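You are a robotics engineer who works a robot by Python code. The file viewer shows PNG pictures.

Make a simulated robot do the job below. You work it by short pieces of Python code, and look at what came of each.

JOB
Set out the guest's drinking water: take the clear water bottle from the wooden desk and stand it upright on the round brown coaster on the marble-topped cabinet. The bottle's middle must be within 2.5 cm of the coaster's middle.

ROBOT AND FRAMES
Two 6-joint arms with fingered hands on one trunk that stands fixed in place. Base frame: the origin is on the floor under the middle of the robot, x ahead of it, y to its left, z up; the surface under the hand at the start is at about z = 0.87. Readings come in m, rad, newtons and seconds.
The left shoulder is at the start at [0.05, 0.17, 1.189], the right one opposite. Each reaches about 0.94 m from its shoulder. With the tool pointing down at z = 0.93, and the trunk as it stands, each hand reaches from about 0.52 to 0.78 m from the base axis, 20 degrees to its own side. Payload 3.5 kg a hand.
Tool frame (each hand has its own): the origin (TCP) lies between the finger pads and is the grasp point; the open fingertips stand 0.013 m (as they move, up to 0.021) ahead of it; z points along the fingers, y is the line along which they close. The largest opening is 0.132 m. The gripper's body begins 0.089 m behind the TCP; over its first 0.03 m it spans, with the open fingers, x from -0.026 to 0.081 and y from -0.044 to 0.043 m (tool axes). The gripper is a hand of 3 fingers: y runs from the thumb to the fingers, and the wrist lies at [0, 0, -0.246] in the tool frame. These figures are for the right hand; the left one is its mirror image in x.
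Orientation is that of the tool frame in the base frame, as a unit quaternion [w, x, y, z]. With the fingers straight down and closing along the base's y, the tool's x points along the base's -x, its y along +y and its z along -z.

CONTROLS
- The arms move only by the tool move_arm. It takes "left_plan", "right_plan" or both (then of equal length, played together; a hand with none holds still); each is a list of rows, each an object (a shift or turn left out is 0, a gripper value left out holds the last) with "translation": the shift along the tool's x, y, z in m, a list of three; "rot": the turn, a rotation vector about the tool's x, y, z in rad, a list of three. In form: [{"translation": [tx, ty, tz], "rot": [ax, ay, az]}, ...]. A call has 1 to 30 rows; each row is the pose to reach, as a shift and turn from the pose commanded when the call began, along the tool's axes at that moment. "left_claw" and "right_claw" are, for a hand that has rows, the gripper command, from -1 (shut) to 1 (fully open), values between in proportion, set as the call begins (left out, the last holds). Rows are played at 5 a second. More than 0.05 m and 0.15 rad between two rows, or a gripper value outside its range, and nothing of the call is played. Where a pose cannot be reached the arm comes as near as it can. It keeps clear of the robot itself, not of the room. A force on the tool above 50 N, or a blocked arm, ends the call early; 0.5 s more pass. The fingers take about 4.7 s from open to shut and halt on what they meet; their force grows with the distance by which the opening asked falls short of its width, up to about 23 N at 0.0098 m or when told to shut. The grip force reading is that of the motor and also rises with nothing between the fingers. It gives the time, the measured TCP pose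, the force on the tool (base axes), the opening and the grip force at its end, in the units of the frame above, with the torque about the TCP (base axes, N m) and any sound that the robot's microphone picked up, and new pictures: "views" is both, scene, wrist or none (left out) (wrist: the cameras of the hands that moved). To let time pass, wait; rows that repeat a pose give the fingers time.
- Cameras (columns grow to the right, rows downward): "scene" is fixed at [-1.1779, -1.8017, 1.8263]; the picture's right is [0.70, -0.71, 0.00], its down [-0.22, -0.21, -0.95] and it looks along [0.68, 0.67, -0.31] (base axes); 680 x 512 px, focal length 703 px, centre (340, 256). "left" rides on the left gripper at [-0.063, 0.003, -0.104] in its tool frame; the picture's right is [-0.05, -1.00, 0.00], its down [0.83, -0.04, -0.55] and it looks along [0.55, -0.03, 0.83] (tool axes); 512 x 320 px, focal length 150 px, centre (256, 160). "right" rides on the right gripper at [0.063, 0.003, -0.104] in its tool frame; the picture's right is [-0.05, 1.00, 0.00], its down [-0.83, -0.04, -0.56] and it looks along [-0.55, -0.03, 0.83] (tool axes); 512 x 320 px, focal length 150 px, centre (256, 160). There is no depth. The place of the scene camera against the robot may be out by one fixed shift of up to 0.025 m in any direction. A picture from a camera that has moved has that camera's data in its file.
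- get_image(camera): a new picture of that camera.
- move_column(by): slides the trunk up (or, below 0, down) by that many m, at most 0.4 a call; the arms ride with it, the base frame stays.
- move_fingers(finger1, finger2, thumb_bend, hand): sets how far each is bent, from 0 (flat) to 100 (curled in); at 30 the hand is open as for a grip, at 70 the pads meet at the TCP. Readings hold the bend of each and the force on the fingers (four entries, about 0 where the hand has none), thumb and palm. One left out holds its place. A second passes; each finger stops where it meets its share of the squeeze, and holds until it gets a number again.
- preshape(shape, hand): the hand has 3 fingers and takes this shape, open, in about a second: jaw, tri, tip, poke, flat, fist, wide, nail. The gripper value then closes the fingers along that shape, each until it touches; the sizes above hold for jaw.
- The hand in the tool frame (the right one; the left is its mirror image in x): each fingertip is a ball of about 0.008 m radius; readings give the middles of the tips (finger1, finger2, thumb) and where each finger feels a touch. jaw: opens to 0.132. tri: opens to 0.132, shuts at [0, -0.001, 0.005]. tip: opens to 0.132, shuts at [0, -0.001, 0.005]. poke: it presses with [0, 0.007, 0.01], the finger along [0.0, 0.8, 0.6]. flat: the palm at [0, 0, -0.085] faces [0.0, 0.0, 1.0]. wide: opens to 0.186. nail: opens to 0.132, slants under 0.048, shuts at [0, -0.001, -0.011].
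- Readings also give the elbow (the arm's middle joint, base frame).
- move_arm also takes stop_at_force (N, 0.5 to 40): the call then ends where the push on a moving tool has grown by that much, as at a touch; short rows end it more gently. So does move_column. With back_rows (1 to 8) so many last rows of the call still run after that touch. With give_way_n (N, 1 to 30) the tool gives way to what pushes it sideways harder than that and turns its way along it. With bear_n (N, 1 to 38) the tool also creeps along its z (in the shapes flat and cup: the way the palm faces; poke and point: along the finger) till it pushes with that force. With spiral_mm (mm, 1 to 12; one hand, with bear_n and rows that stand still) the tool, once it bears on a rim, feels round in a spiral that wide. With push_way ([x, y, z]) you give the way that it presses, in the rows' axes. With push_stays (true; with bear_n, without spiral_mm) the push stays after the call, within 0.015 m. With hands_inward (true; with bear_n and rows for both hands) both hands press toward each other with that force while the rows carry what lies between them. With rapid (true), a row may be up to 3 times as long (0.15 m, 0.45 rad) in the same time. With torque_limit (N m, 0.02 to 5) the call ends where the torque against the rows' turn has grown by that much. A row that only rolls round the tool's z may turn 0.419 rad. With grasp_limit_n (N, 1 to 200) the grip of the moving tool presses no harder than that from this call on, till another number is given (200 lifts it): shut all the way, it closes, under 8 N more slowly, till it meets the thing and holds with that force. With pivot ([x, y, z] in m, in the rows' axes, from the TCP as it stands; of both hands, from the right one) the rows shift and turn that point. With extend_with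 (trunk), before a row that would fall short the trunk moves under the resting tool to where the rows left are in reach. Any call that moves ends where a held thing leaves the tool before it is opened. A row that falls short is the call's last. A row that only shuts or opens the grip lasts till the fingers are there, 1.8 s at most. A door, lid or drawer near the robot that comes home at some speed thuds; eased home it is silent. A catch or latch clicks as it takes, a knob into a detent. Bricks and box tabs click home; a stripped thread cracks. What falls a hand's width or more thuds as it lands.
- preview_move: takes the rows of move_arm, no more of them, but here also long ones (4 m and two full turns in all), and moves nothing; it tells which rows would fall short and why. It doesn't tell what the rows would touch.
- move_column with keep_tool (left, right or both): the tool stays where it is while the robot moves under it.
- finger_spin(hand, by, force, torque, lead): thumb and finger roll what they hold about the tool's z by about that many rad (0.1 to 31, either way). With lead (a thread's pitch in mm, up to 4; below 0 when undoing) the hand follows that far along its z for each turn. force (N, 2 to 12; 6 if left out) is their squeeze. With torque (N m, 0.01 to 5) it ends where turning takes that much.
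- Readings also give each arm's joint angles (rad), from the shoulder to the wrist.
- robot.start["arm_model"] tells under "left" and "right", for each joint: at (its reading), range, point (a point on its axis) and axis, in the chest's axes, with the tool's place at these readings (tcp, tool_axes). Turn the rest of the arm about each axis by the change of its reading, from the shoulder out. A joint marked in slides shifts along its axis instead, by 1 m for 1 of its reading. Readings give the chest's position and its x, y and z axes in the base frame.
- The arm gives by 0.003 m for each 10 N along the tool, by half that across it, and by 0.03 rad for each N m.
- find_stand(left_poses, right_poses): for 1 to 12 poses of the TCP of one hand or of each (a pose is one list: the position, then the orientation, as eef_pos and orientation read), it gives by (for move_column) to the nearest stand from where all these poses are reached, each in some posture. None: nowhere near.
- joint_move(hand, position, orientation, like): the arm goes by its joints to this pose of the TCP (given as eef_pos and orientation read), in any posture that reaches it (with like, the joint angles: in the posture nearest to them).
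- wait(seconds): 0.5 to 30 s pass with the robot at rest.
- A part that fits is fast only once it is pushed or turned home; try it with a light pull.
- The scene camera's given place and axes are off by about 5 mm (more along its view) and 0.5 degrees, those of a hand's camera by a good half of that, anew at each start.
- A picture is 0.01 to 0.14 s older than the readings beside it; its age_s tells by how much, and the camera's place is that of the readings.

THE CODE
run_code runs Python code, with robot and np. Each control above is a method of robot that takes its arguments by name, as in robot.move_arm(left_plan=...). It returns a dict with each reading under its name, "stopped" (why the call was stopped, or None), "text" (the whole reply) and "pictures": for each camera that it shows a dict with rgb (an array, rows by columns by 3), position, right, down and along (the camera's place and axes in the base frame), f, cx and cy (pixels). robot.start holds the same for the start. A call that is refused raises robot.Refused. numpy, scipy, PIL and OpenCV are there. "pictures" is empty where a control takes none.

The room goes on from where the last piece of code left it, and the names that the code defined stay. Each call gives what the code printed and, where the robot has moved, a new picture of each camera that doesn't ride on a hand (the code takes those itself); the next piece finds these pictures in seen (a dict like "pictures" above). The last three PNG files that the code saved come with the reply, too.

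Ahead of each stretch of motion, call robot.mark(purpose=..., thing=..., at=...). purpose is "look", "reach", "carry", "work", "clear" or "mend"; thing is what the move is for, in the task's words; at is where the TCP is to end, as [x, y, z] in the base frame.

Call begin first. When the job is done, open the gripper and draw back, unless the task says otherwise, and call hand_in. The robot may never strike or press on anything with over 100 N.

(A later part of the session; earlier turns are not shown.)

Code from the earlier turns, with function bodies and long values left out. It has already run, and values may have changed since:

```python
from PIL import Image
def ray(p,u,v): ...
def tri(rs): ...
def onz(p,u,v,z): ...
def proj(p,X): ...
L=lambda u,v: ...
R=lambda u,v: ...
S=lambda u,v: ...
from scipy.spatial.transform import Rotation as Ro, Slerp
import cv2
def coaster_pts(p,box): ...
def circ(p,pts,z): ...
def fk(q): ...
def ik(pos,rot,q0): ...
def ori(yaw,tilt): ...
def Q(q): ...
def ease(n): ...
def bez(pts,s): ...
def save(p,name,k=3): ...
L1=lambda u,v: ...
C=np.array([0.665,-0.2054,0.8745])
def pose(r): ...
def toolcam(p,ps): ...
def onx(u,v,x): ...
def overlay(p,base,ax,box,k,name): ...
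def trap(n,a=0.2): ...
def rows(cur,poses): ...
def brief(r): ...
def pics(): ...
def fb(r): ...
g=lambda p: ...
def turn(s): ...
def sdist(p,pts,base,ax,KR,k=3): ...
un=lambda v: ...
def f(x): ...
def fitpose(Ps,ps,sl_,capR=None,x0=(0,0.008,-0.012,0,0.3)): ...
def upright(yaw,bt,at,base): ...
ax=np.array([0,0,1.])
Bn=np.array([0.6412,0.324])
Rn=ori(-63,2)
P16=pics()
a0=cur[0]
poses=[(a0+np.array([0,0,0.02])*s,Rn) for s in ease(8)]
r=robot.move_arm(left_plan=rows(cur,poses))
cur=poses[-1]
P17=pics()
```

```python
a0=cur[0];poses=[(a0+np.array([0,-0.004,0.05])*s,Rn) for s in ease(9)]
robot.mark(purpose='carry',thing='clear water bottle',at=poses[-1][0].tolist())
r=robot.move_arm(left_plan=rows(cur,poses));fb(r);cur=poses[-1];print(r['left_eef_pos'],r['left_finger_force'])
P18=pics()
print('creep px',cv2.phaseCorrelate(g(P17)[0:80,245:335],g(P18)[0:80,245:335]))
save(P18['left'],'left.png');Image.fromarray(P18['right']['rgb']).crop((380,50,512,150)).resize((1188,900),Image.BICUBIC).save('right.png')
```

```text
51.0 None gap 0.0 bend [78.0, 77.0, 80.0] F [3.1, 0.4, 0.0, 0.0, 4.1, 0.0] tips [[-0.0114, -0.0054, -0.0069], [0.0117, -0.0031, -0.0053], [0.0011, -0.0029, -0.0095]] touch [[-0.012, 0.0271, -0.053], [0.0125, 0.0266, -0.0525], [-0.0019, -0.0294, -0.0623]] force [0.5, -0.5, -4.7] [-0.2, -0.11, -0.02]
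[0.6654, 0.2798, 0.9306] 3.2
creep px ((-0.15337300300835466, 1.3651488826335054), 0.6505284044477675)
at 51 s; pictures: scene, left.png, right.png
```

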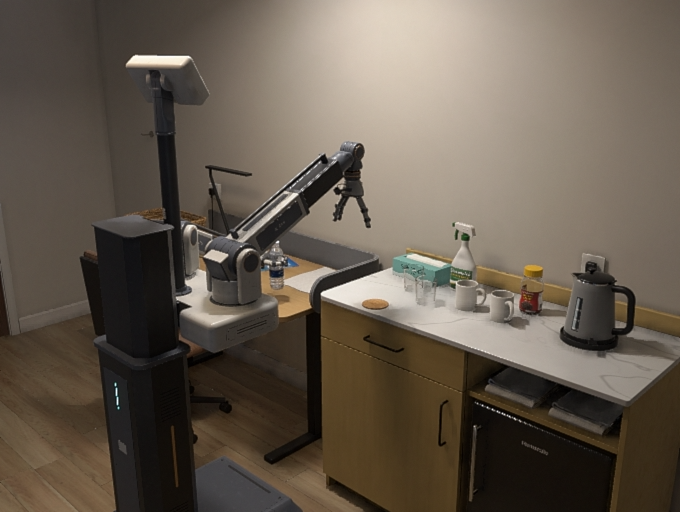

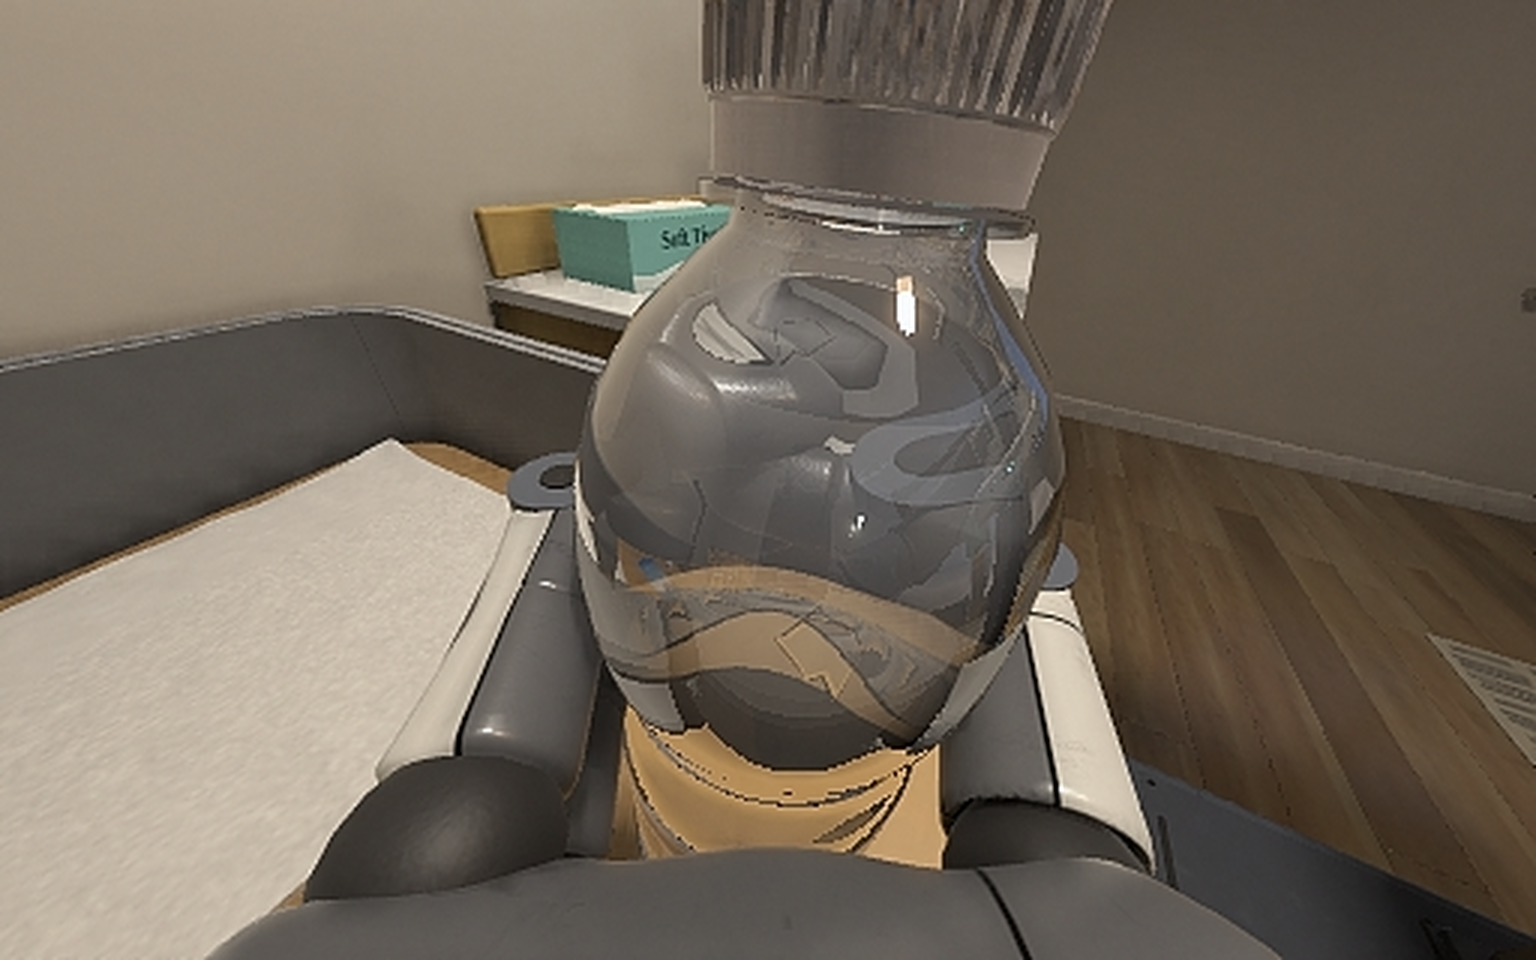

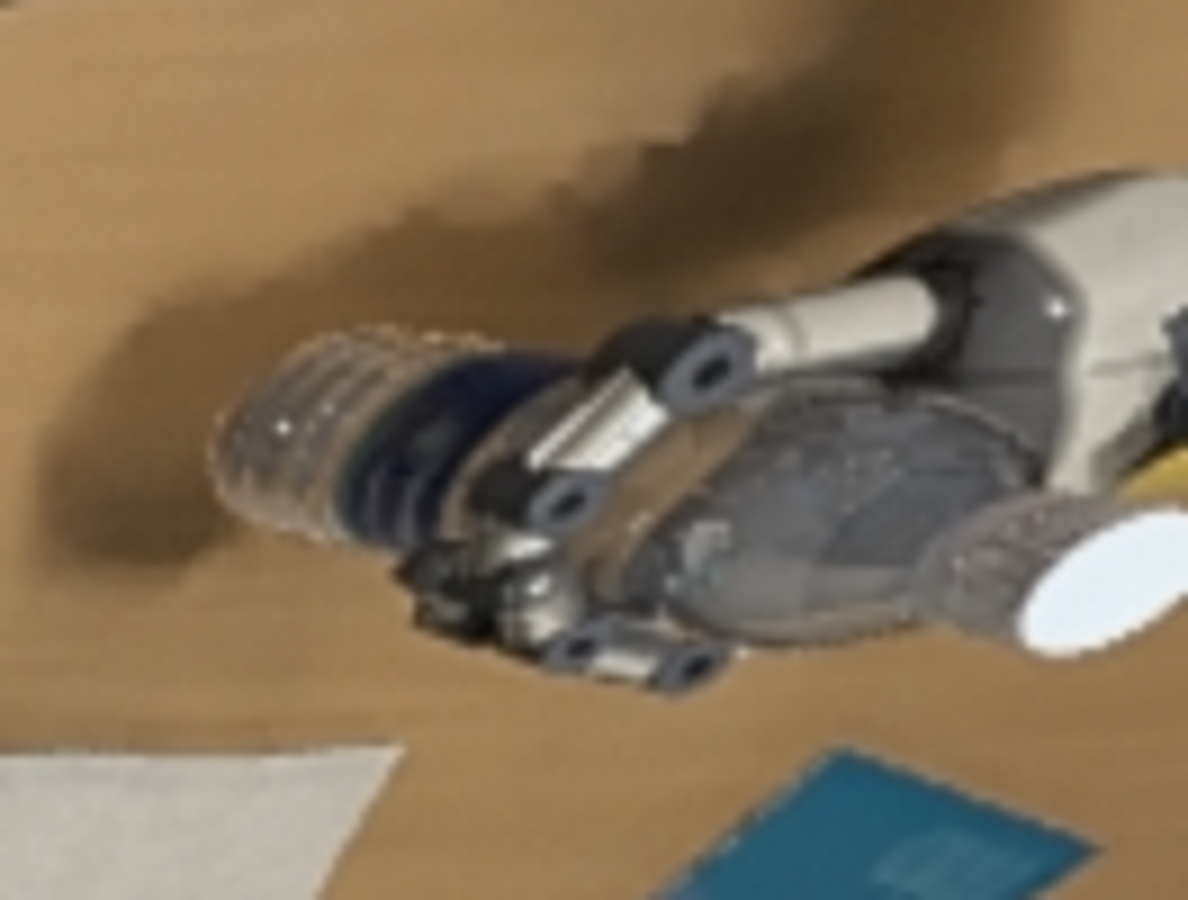

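```python
o_,d_=ray(P18['left'],600/3,368/3);print('screen top',o_+d_*(0.145-o_[1])/d_[1])
s18=[(703,10),(704,80),(1108,10),(1065,115),(698,185),(1036,226),(660,290),(605,370),(578,450),(576,540),(598,650),(1010,300),(1050,385),(1066,470),(1052,570),(1010,660),(625,740),(640,830),(915,765),(880,830)]
ps=pose(r)
b,ax=fitpose(P18,ps,s18,(380+1120/9,50+582/9),x0=(0.015,0,-0.048,-0.03,0.03))
bt=ps[1].inv().apply(b-ps[0]);at=ps[1].inv().apply(ax);print(bt,at)
Rp=ori(-58,2)
mid_t=bt+0.05*at
D=C-Rp.apply(mid_t);D[2]=C[2]-Rp.apply(bt)[2];print('D',D)
H=D[2]+0.04;G=cur[0]
a1=G+[0,0,0.015];a2=np.array([0.668,0.185,H]);a3=np.array([D[0]-0.003,D[1]+0.08,H]);a4=D+[0,0,0.010]
pts=[G+(a1-G)*s for s in np.linspace(0,1,40)]+[bez([a1,[G[0],G[1],H],a2],s) for s in np.linspace(0,1,60)[1:]]+[a2+(a3-a2)*s for s in np.linspace(0,1,60)[1:]]+[bez([a3,[D[0],D[1],H],a4],s) for s in np.linspace(0,1,60)[1:]]
pts=np.array(pts);sa=np.r_[0,np.cumsum(np.linalg.norm(np.diff(pts,axis=0),axis=1))]
poses=[]
for s in ease(30):
    a=np.array([np.interp(s*sa[-1],sa,pts[:,i]) for i in range(3)])
    f=(G[1]-a[1])/(G[1]-D[1]);poses.append((a,ori(-63+5*f,2)))
t=robot.preview_move(left_plan=rows(cur,poses))['text'];print(t)
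ok=t.startswith('every row') and 0.988<D[2]<1.002 and ax[2]>0.995
print(ok)
if ok:
    robot.mark(purpose='carry',thing='clear water bottle',at=D.tolist())
    r=robot.move_arm(left_plan=rows(cur,poses));fb(r);cur=poses[-1];print(r['left_eef_pos'])
    P19=pics();ps=pose(r);b=ps[0]+ps[1].apply(bt);ax=ps[1].apply(at)
    save(P19['left'],'left.png');overlay(P19['right'],b,ax,(180,70,330,190),8,'right.png')
    Image.fromarray(P19['scene']['rgb']).crop((320,230,420,320)).resize((1100,990),Image.BICUBIC).save('scene.png')
```

```text
screen top [0.8693 0.145  0.8642]
mid in tool [ 0.0184 -0.0034 -0.0493] side deg -2.2 pitch deg 2.2 res 0.00042 base [0.6438 0.3237 0.8088] axis [-0.0382 -0.0091  0.9992]
[ 0.1232  0.0006 -0.0452] [-0.9985 -0.0381 -0.039 ]
D [ 0.6924 -0.2469  0.9961]
every row is in reach
left fingertips at the last pose, as now bent (base frame): [[0.686, -0.244, 1.018], [0.688, -0.244, 0.994], [0.686, -0.241, 1.006]]
True
58.0 None gap 0.0 bend [78.0, 77.0, 80.0] F [3.5, 0.6, 0.0, 0.0, 4.5, 0.1] tips [[-0.0114, -0.0054, -0.0069], [0.0117, -0.0031, -0.0053], [0.0011, -0.0029, -0.0095]] touch [[-0.012, 0.027, -0.0526], [0.0122, 0.0258, -0.0525], [-0.0026, -0.0282, -0.0619]] force [0.3, 0.2, -5.1] [-0.2, -0.11, -0.03]
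[0.6939, -0.2459, 1.0073]
at 58 s; pictures: scene, left.png, right.png, scene.png
```

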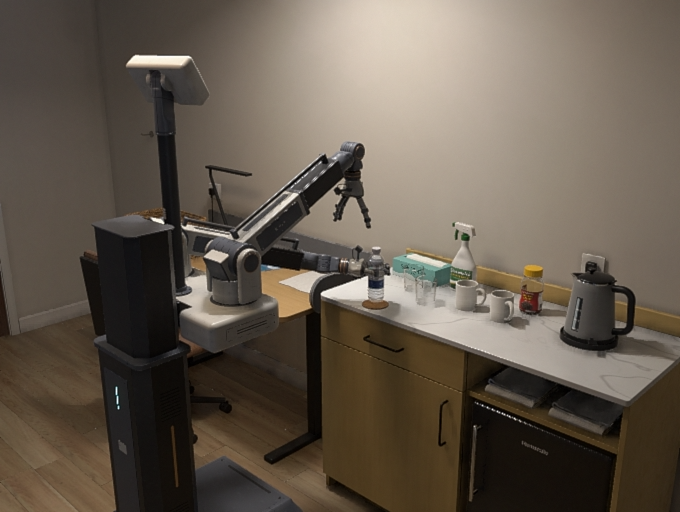

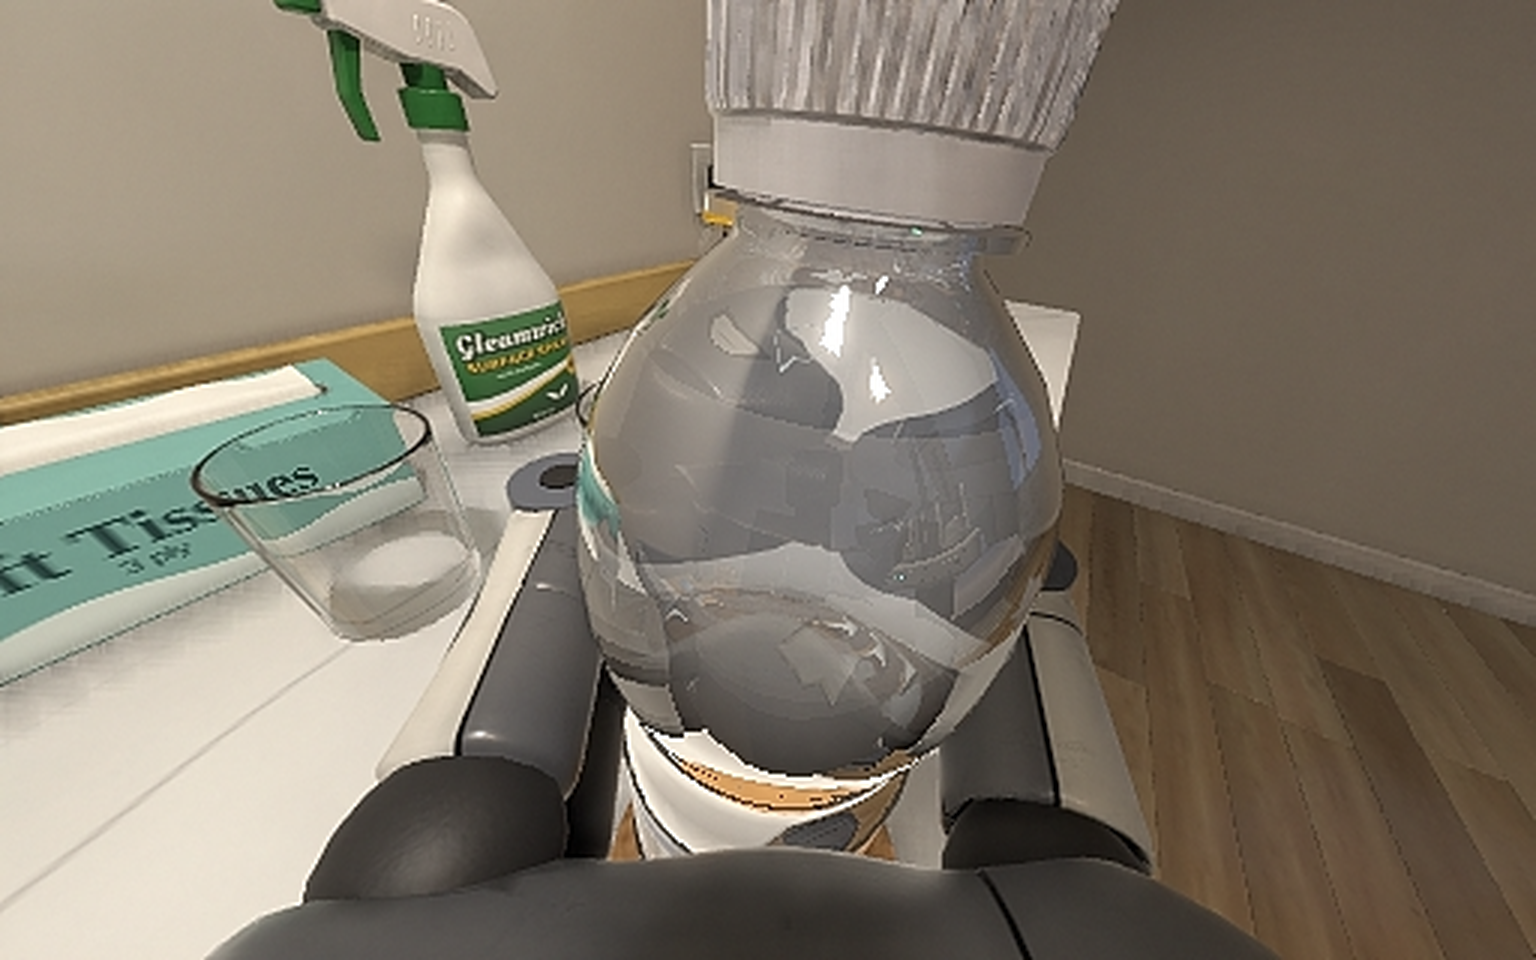

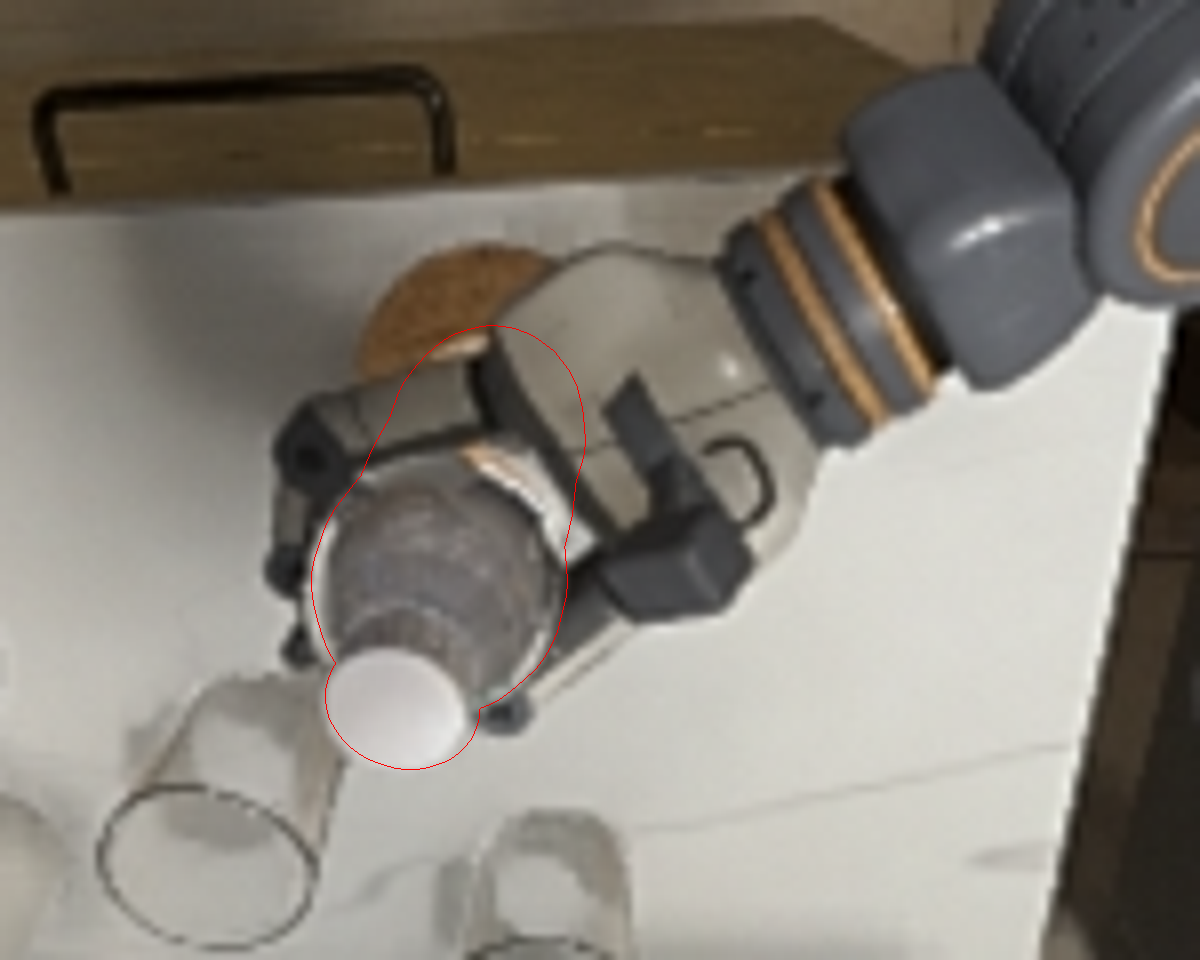

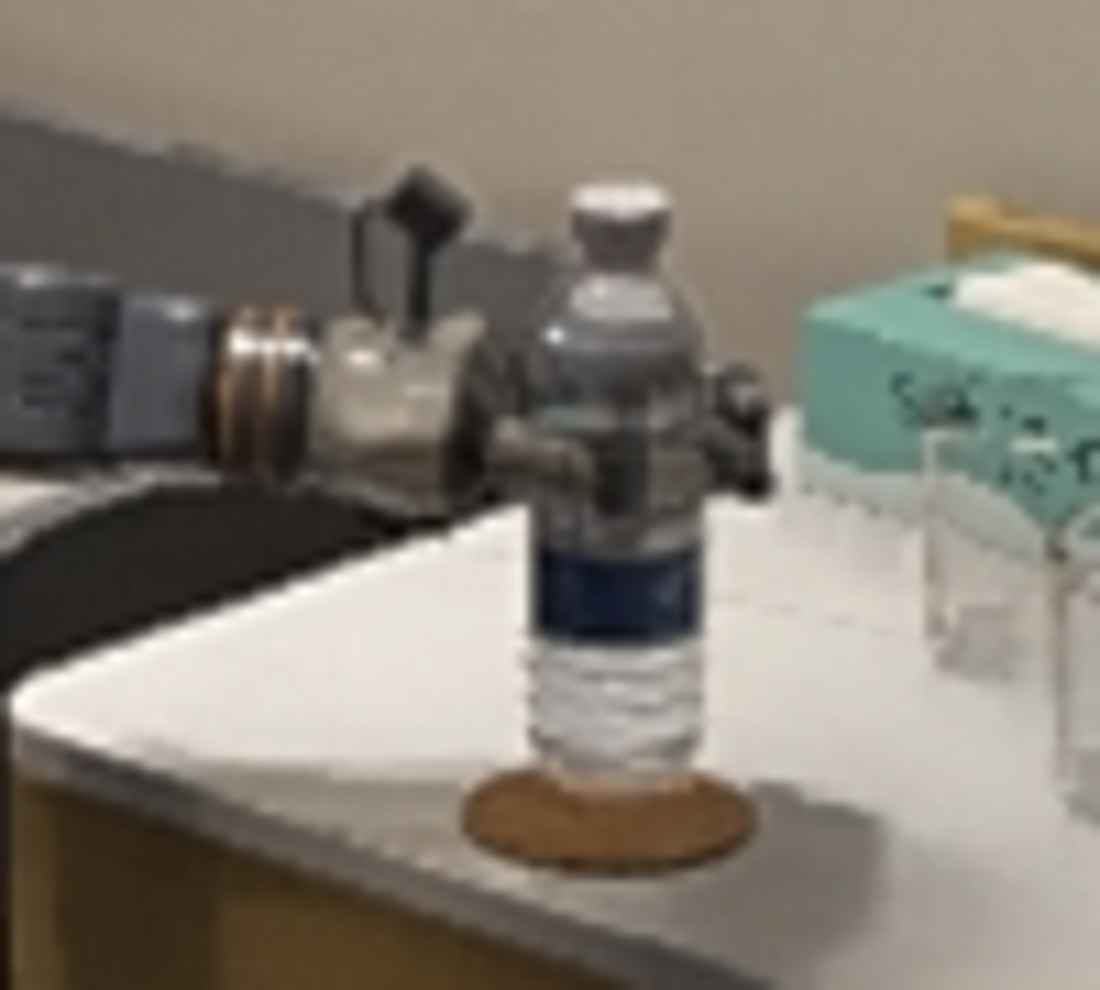

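```python
T=upright(-58,bt,at,C+[-0.0015,0,0]);print(T[0],cur[0])
sl=Slerp([0,1],Ro.concatenate([cur[1],T[1]]))
e=T[0]+[0,0,0.003]
poses=[(cur[0]+(e-cur[0])*s,sl(s)) for s in (0.3,0.68,1.0)]+[(e-[0,0,z],T[1]) for z in np.arange(0.0015,0.0106,0.0015)]
robot.mark(purpose='carry',thing='clear water bottle',at=T[0].tolist())
r=robot.move_arm(left_plan=rows(cur,poses),stop_at_force=4.0);fb(r);print(r['left_eef_pos'])
P20=pics()
Image.fromarray(P20['right']['rgb']).crop((180,70,330,190)).resize((1200,960),Image.BICUBIC).save('right.png')
Image.fromarray(P20['scene']['rgb']).crop((320,230,420,320)).resize((1100,990),Image.BICUBIC).save('scene.png')
```

```text
[ 0.6934 -0.2457  0.9958] [ 0.6924 -0.2469  1.0061]
60.2 stopped in row 8 (left hand): the force on the tool changed by as much as was asked; the commanded pose now lies on the row's line, as far along as the tool got gap 0.0 bend [78.0, 77.0, 80.0] F [3.3, 0.5, 0.1, 0.0, 4.2, 0.0] tips [[-0.0114, -0.0054, -0.0069], [0.0117, -0.0031, -0.0053], [0.0011, -0.0029, -0.0095]] touch [[-0.0117, 0.0271, -0.0526], [0.0117, 0.0261, -0.0518], [-0.0017, -0.0287, -0.0611]] force [0.1, 0.2, -3.6] [-0.13, -0.07, -0.01]
[0.6942, -0.2457, 0.9942]
at 60 s; pictures: scene, right.png, scene.png
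```

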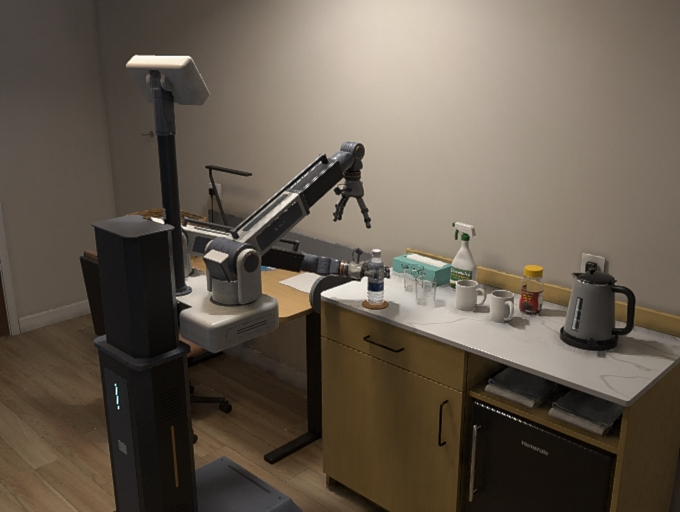

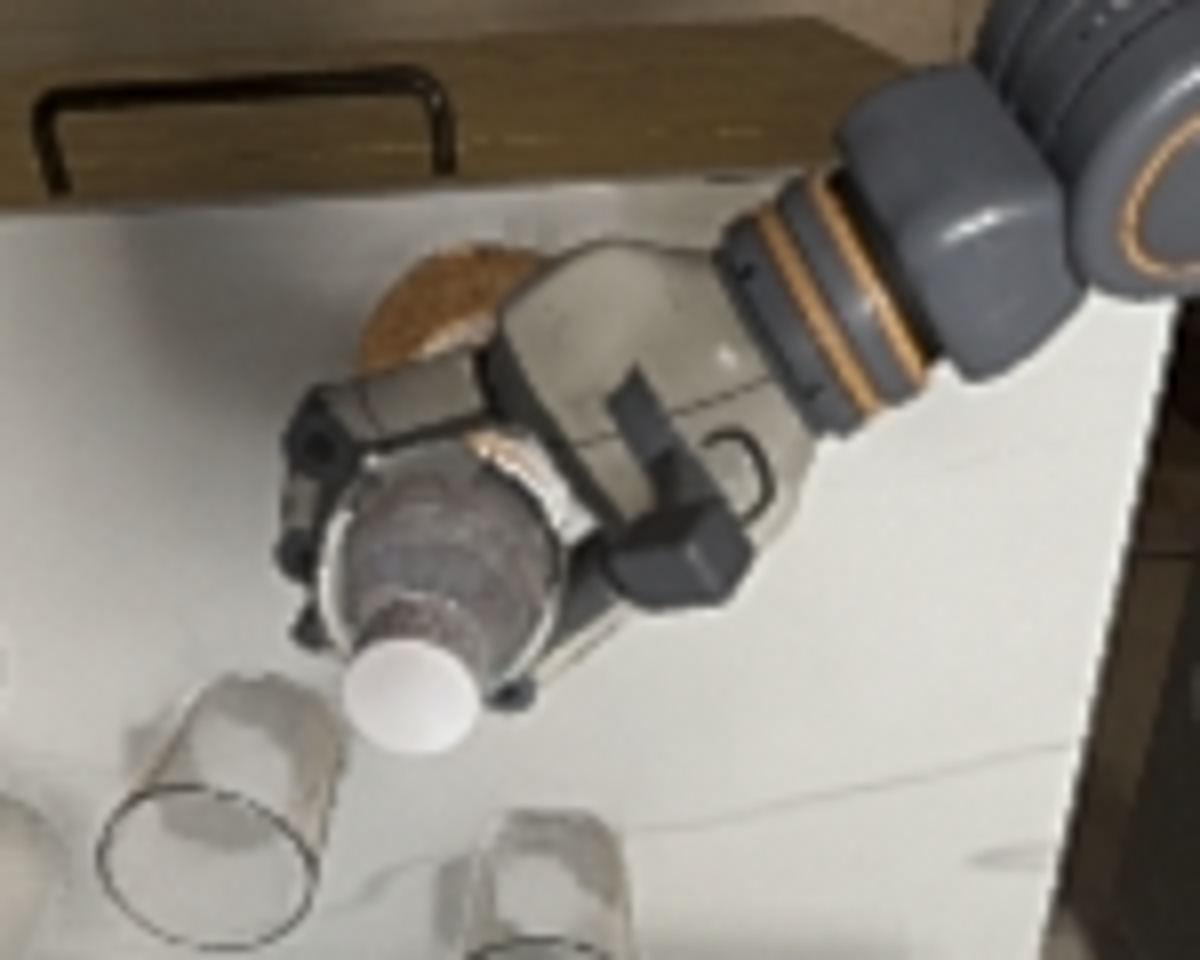

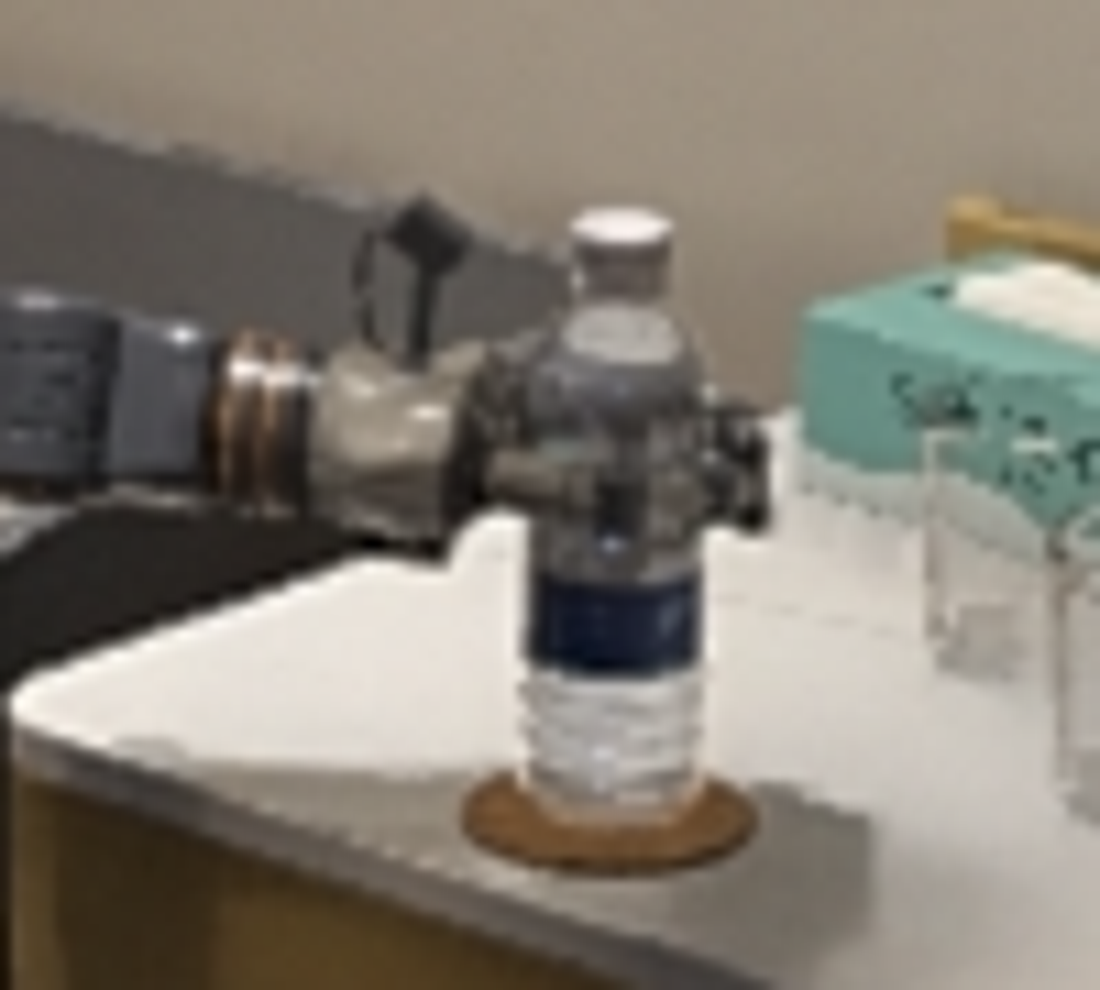

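```python
cur=(np.r_[T[0][:2],0.9942],T[1])
poses=[(cur[0]-[0,0,z],cur[1]) for z in (0.0012,0.0024)]
r=robot.move_arm(left_plan=rows(cur,poses));fb(r);cur=poses[-1]
zp=cur[1].apply([0,0,1]);END=cur[0]-0.22*zp+[0.01,0.01,0.02]
if r['left_contact_force'][2]>-2:
    robot.mark(purpose='clear',thing='clear water bottle',at=END.tolist())
    r=robot.move_fingers(finger1=32,finger2=32,thumb_bend=32,hand='left');fb(r)
ret=[(bez([cur[0],cur[0]-0.14*zp,END],s),cur[1]) for s in ease(12)]
print(robot.preview_move(left_plan=rows(cur,ret))['text'])
P21=pics();save(P21['left'],'left.png')
Image.fromarray(P21['right']['rgb']).crop((180,70,330,190)).resize((1200,960),Image.BICUBIC).save('right.png')
```

```text
61.0 None gap 0.0 bend [78.0, 77.0, 80.0] F [3.4, 0.7, 0.1, 0.1, 4.0, 0.0] tips [[-0.0114, -0.0054, -0.0069], [0.0117, -0.0031, -0.0053], [0.0011, -0.0029, -0.0095]] touch [[-0.0122, 0.0273, -0.0534], [0.0119, 0.0256, -0.052], [-0.002, -0.0294, -0.0625]] force [0.5, 0.7, 1.1] [0.06, 0.08, -0.01]
62.2 None gap 0.082 bend [47.0, 46.0, 46.0] F [0.0, 0.1, 0.1, 0.1, 0.0, 0.1] tips [[-0.011, 0.0449, 0.0084], [0.0115, 0.047, 0.0092], [-0.0007, -0.0509, 0.0053]] touch None force [0.09, 0.16, 0.35] [0.0, -0.02, 0.02]
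every row is in reach
left fingertips at the last pose, as now bent (base frame): [[0.631, -0.033, 1.031], [0.632, -0.032, 1.007], [0.548, -0.081, 1.023]]
at 62 s; pictures: scene, left.png, right.png
```

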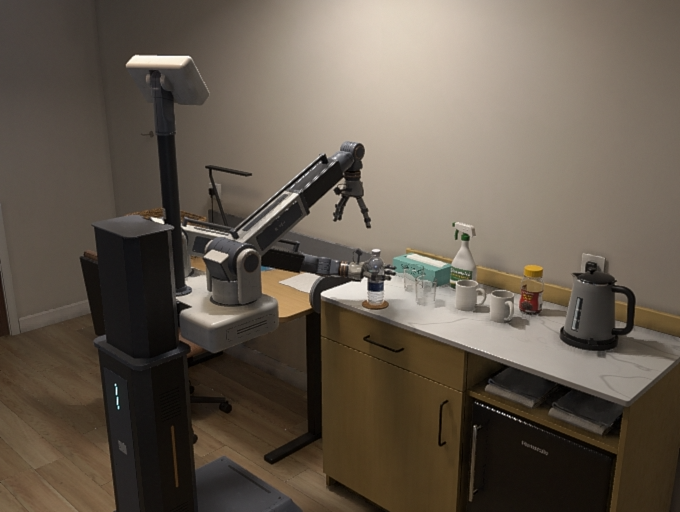

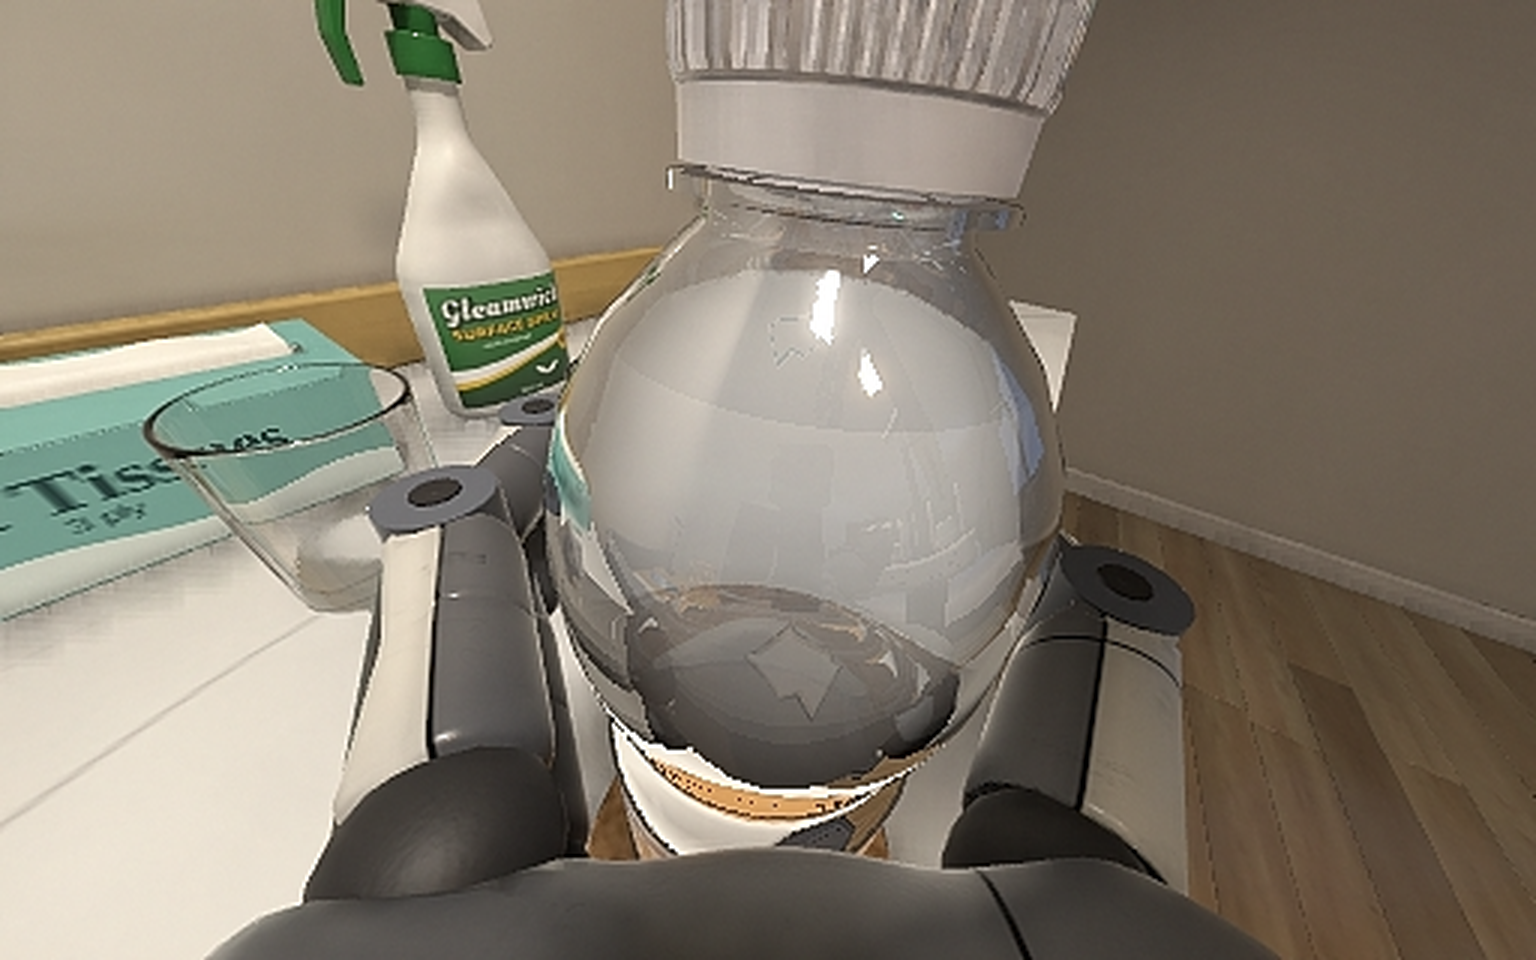

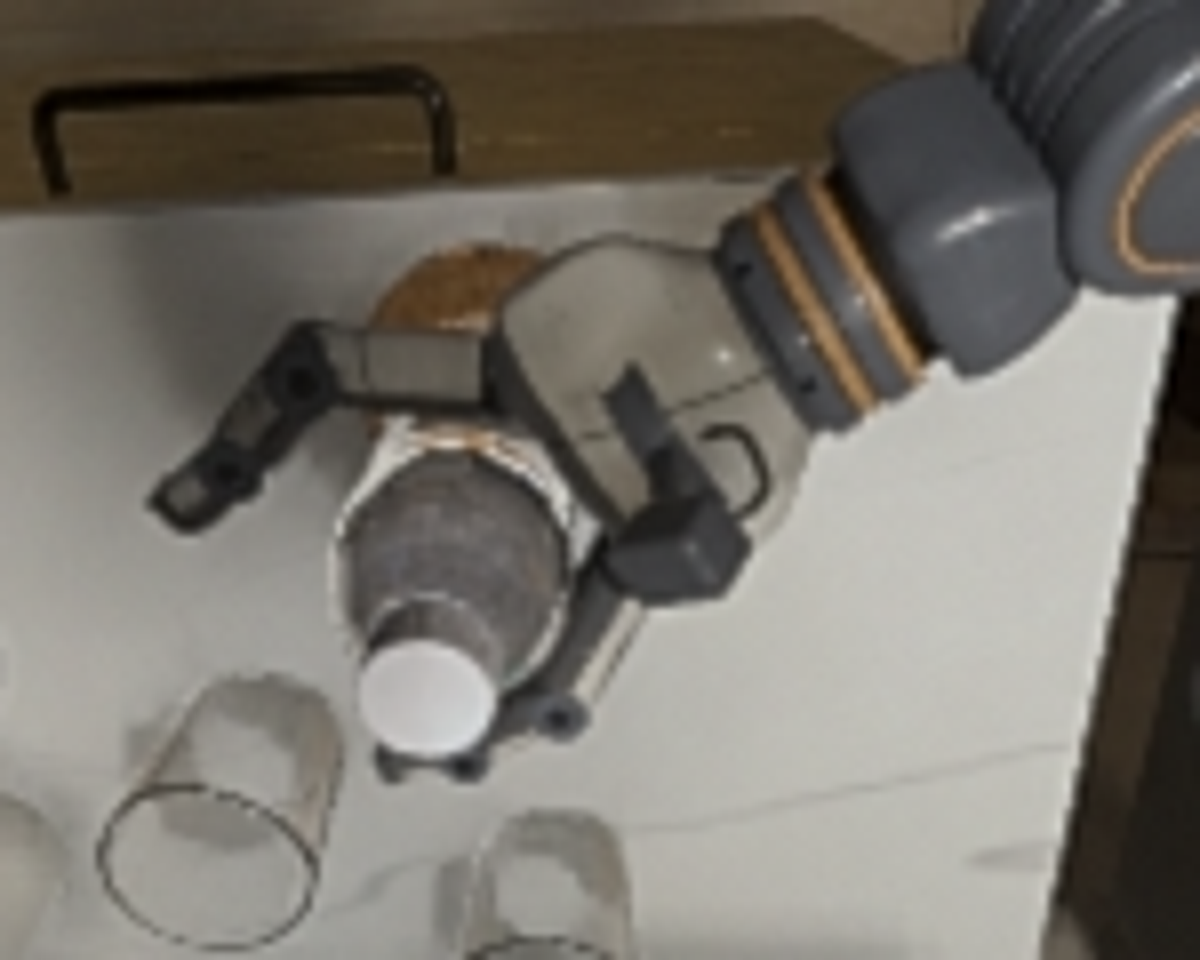

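```python
robot.mark(purpose='clear',thing='clear water bottle',at=END.tolist())
ret=[(bez([cur[0],cur[0]-0.12*zp,END],s),cur[1]) for s in ease(15)]
r=robot.move_arm(left_plan=rows(cur,ret),left_claw=1);brief(r);cur=ret[-1]
P22=pics();up=np.array([0,0,1.])
overlay(P22['left'],C,up,(0,0,512,320),3,'left.png');overlay(P22['right'],C,up,(0,0,512,320),3,'right.png')
Image.fromarray(P22['scene']['rgb']).crop((320,230,420,320)).resize((1100,990),Image.BICUBIC).save('scene.png')
```

```text
clock: 66.1
left_eef_pos: [0.5897, -0.0506, 1.022]
left_orientation: [0.598, 0.34, 0.637, -0.348]
left_contact_force: [-0.9, -0.4, 0.2]
left_wrist_torque: [-0.01, -0.02, 0.02]
left_finger_gap: 0.1318
left_finger_force: 0.0
left_shape: jaw
left_bend: [30.0, 29.0, 30.0]
left_finger forces: [0.0, 0.1, 0.0, 0.0, 0.0, 0.1]
left_fingertips: [[-0.0121, 0.0739, 0.0043], [0.0122, 0.0744, 0.0064], [-0.0007, -0.0748, 0.0034]]
left_joint angles: [-0.026, 1.206, 0.0, 0.016, 1.756, -1.014, -0.37]
left_elbow: [0.3657, 0.1633, 1.0678]
left joints allow a turn about the tool's z of: [2.618, -3.316]
at 66 s; pictures: scene, left.png, right.png, scene.png
```

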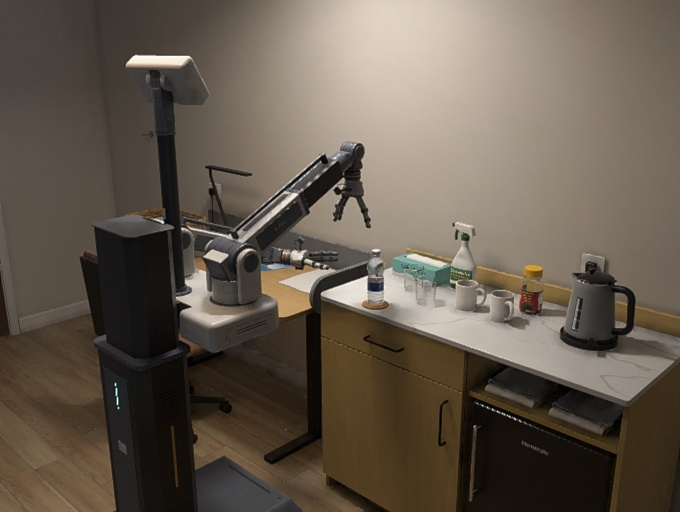

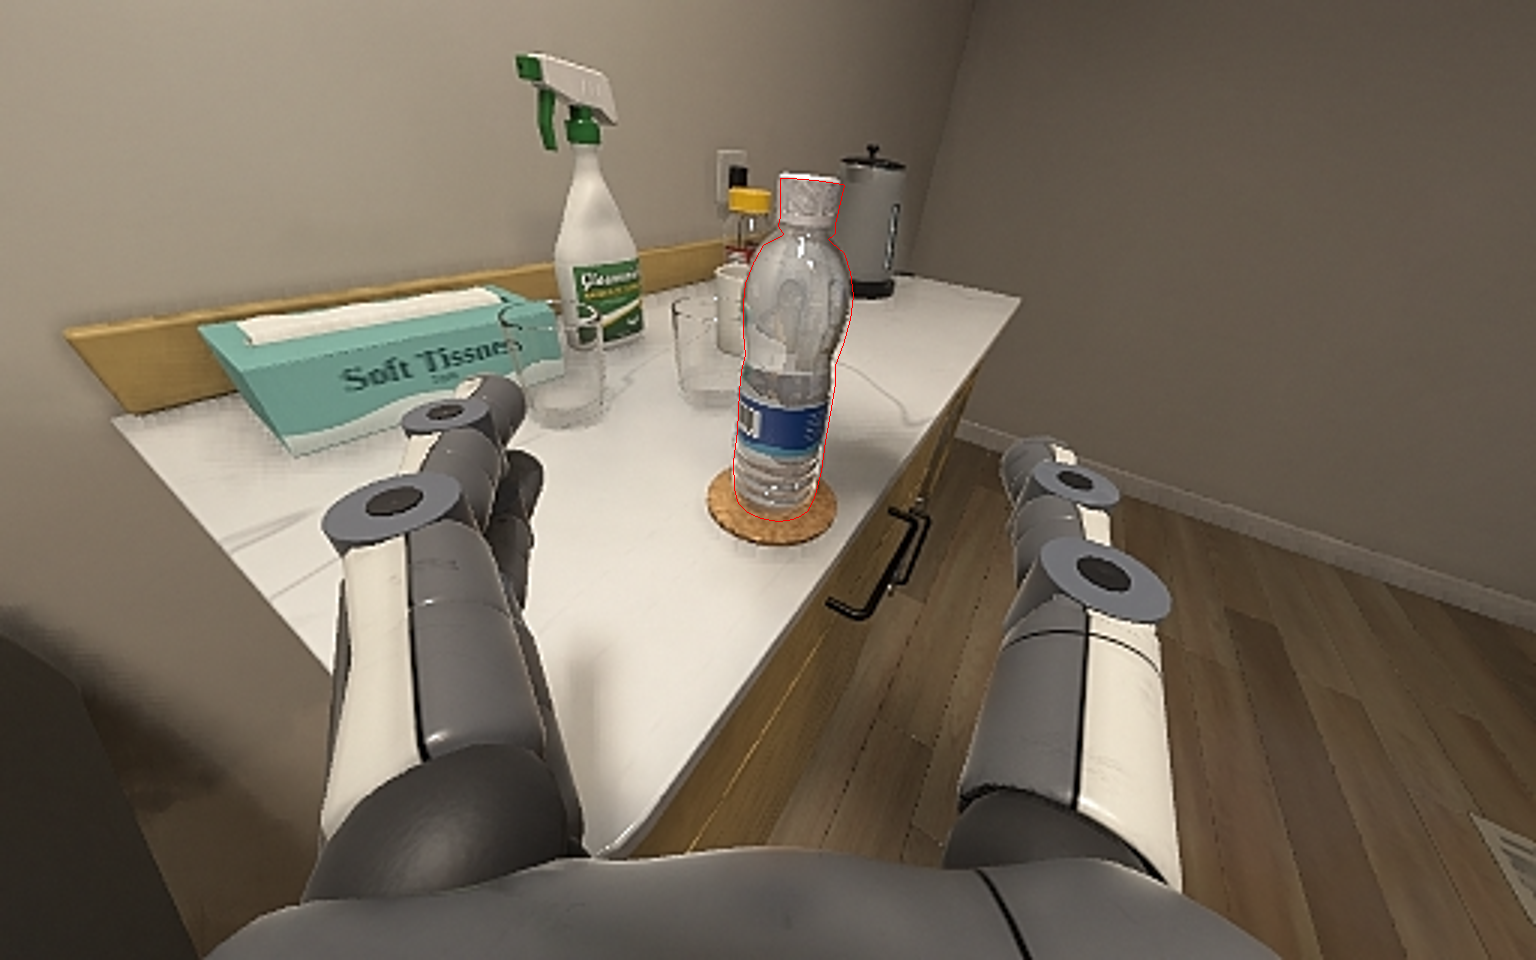

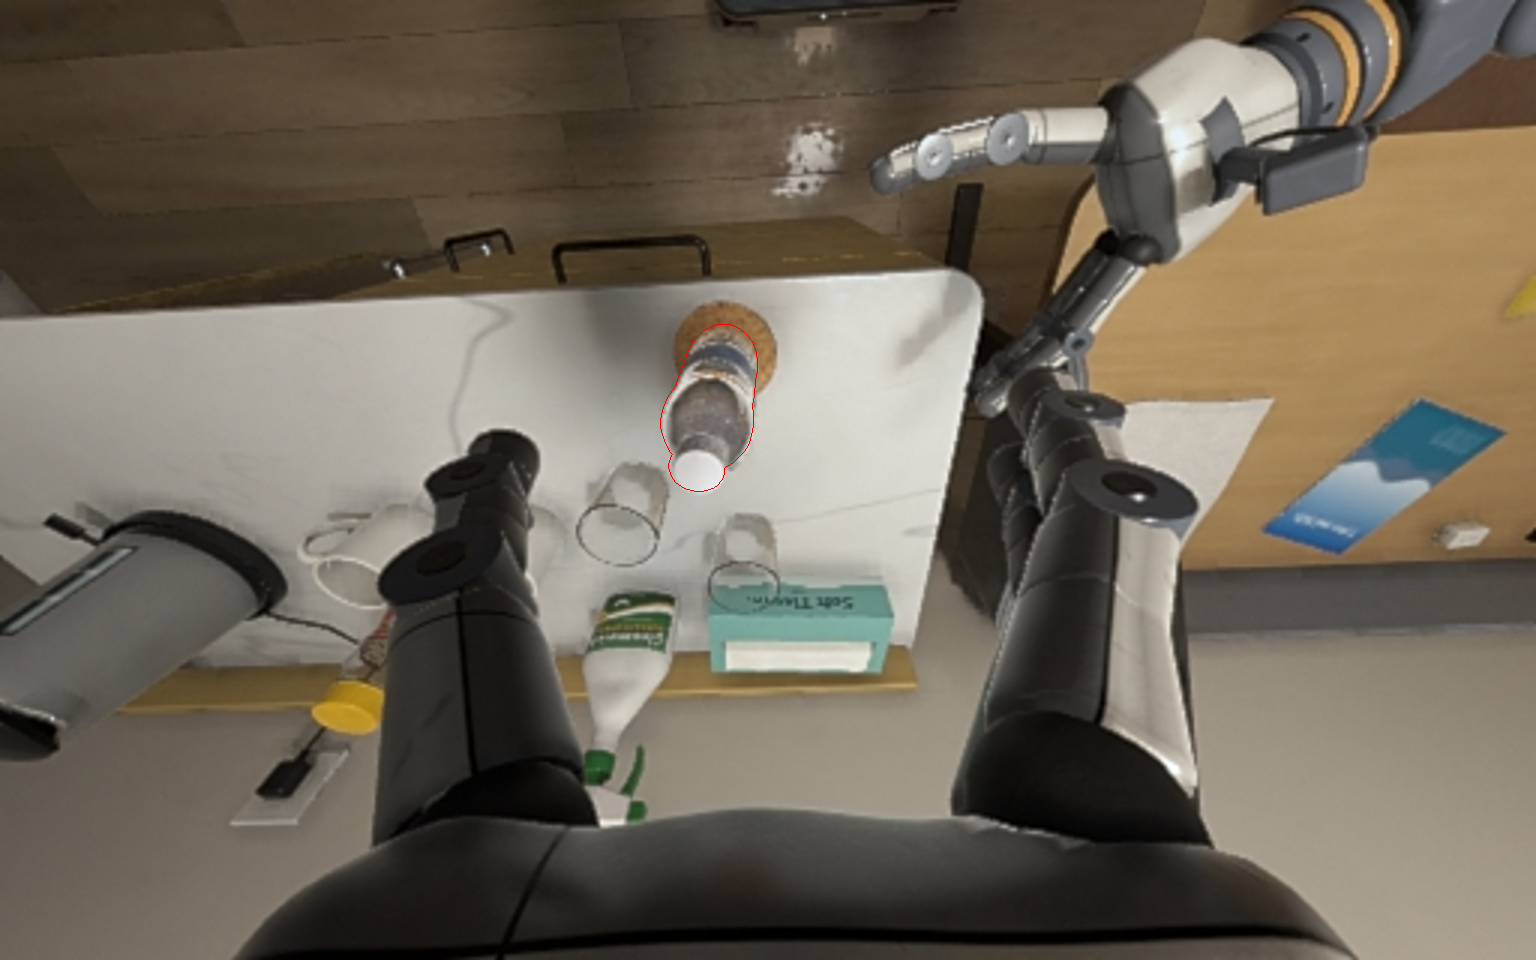

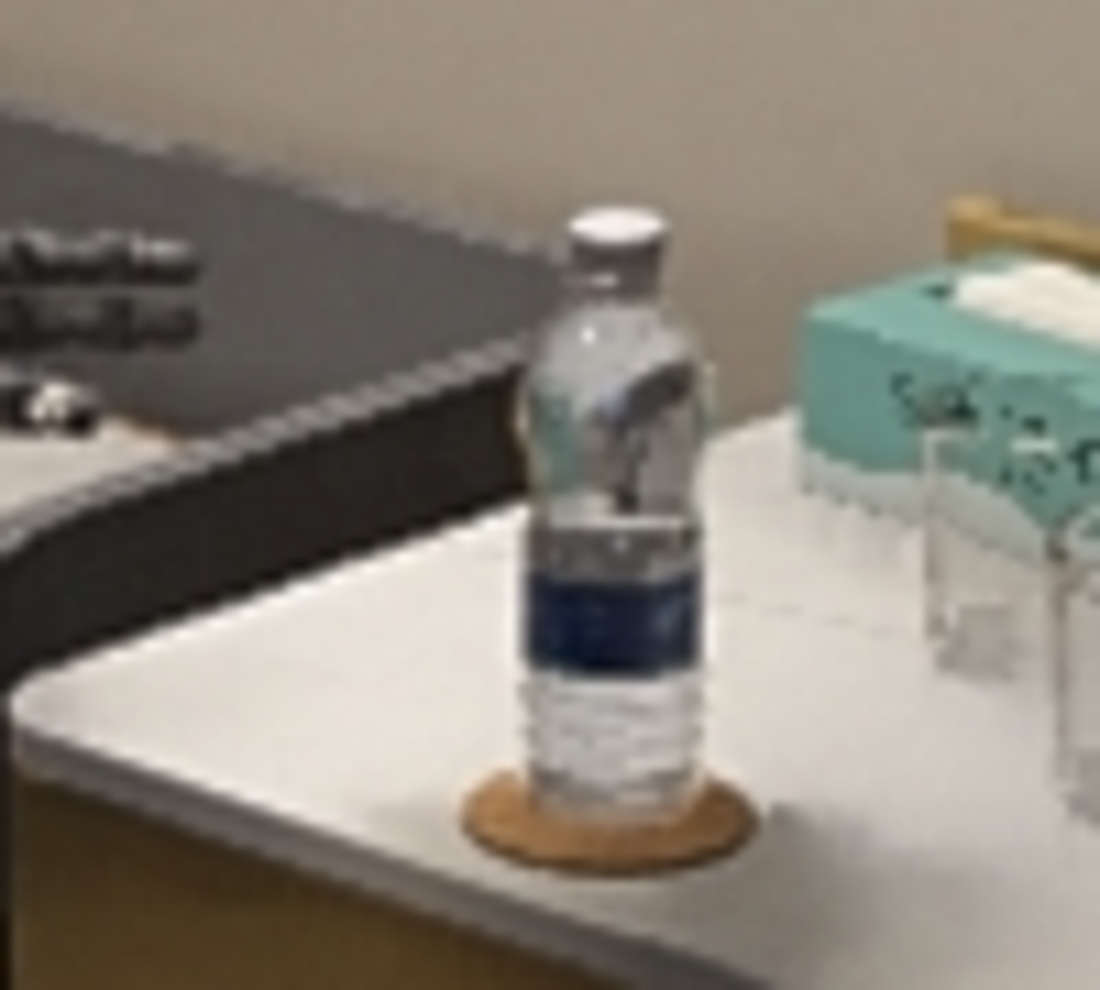

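```python
X,e=tri([ray(P22['left'],809/3,176/3),ray(P22['right'],699/3,470/3)]);print('cap',X,e,'offset',np.linalg.norm(X[:2]-C[:2]))
```

```text
cap [ 0.6655 -0.2034  1.0795] [0.0009, 0.0009] offset 0.0020615528128088184
at 66 s; pictures: none, as the robot has not moved
```

Request:
hand_in()

```text
Handed in.
```

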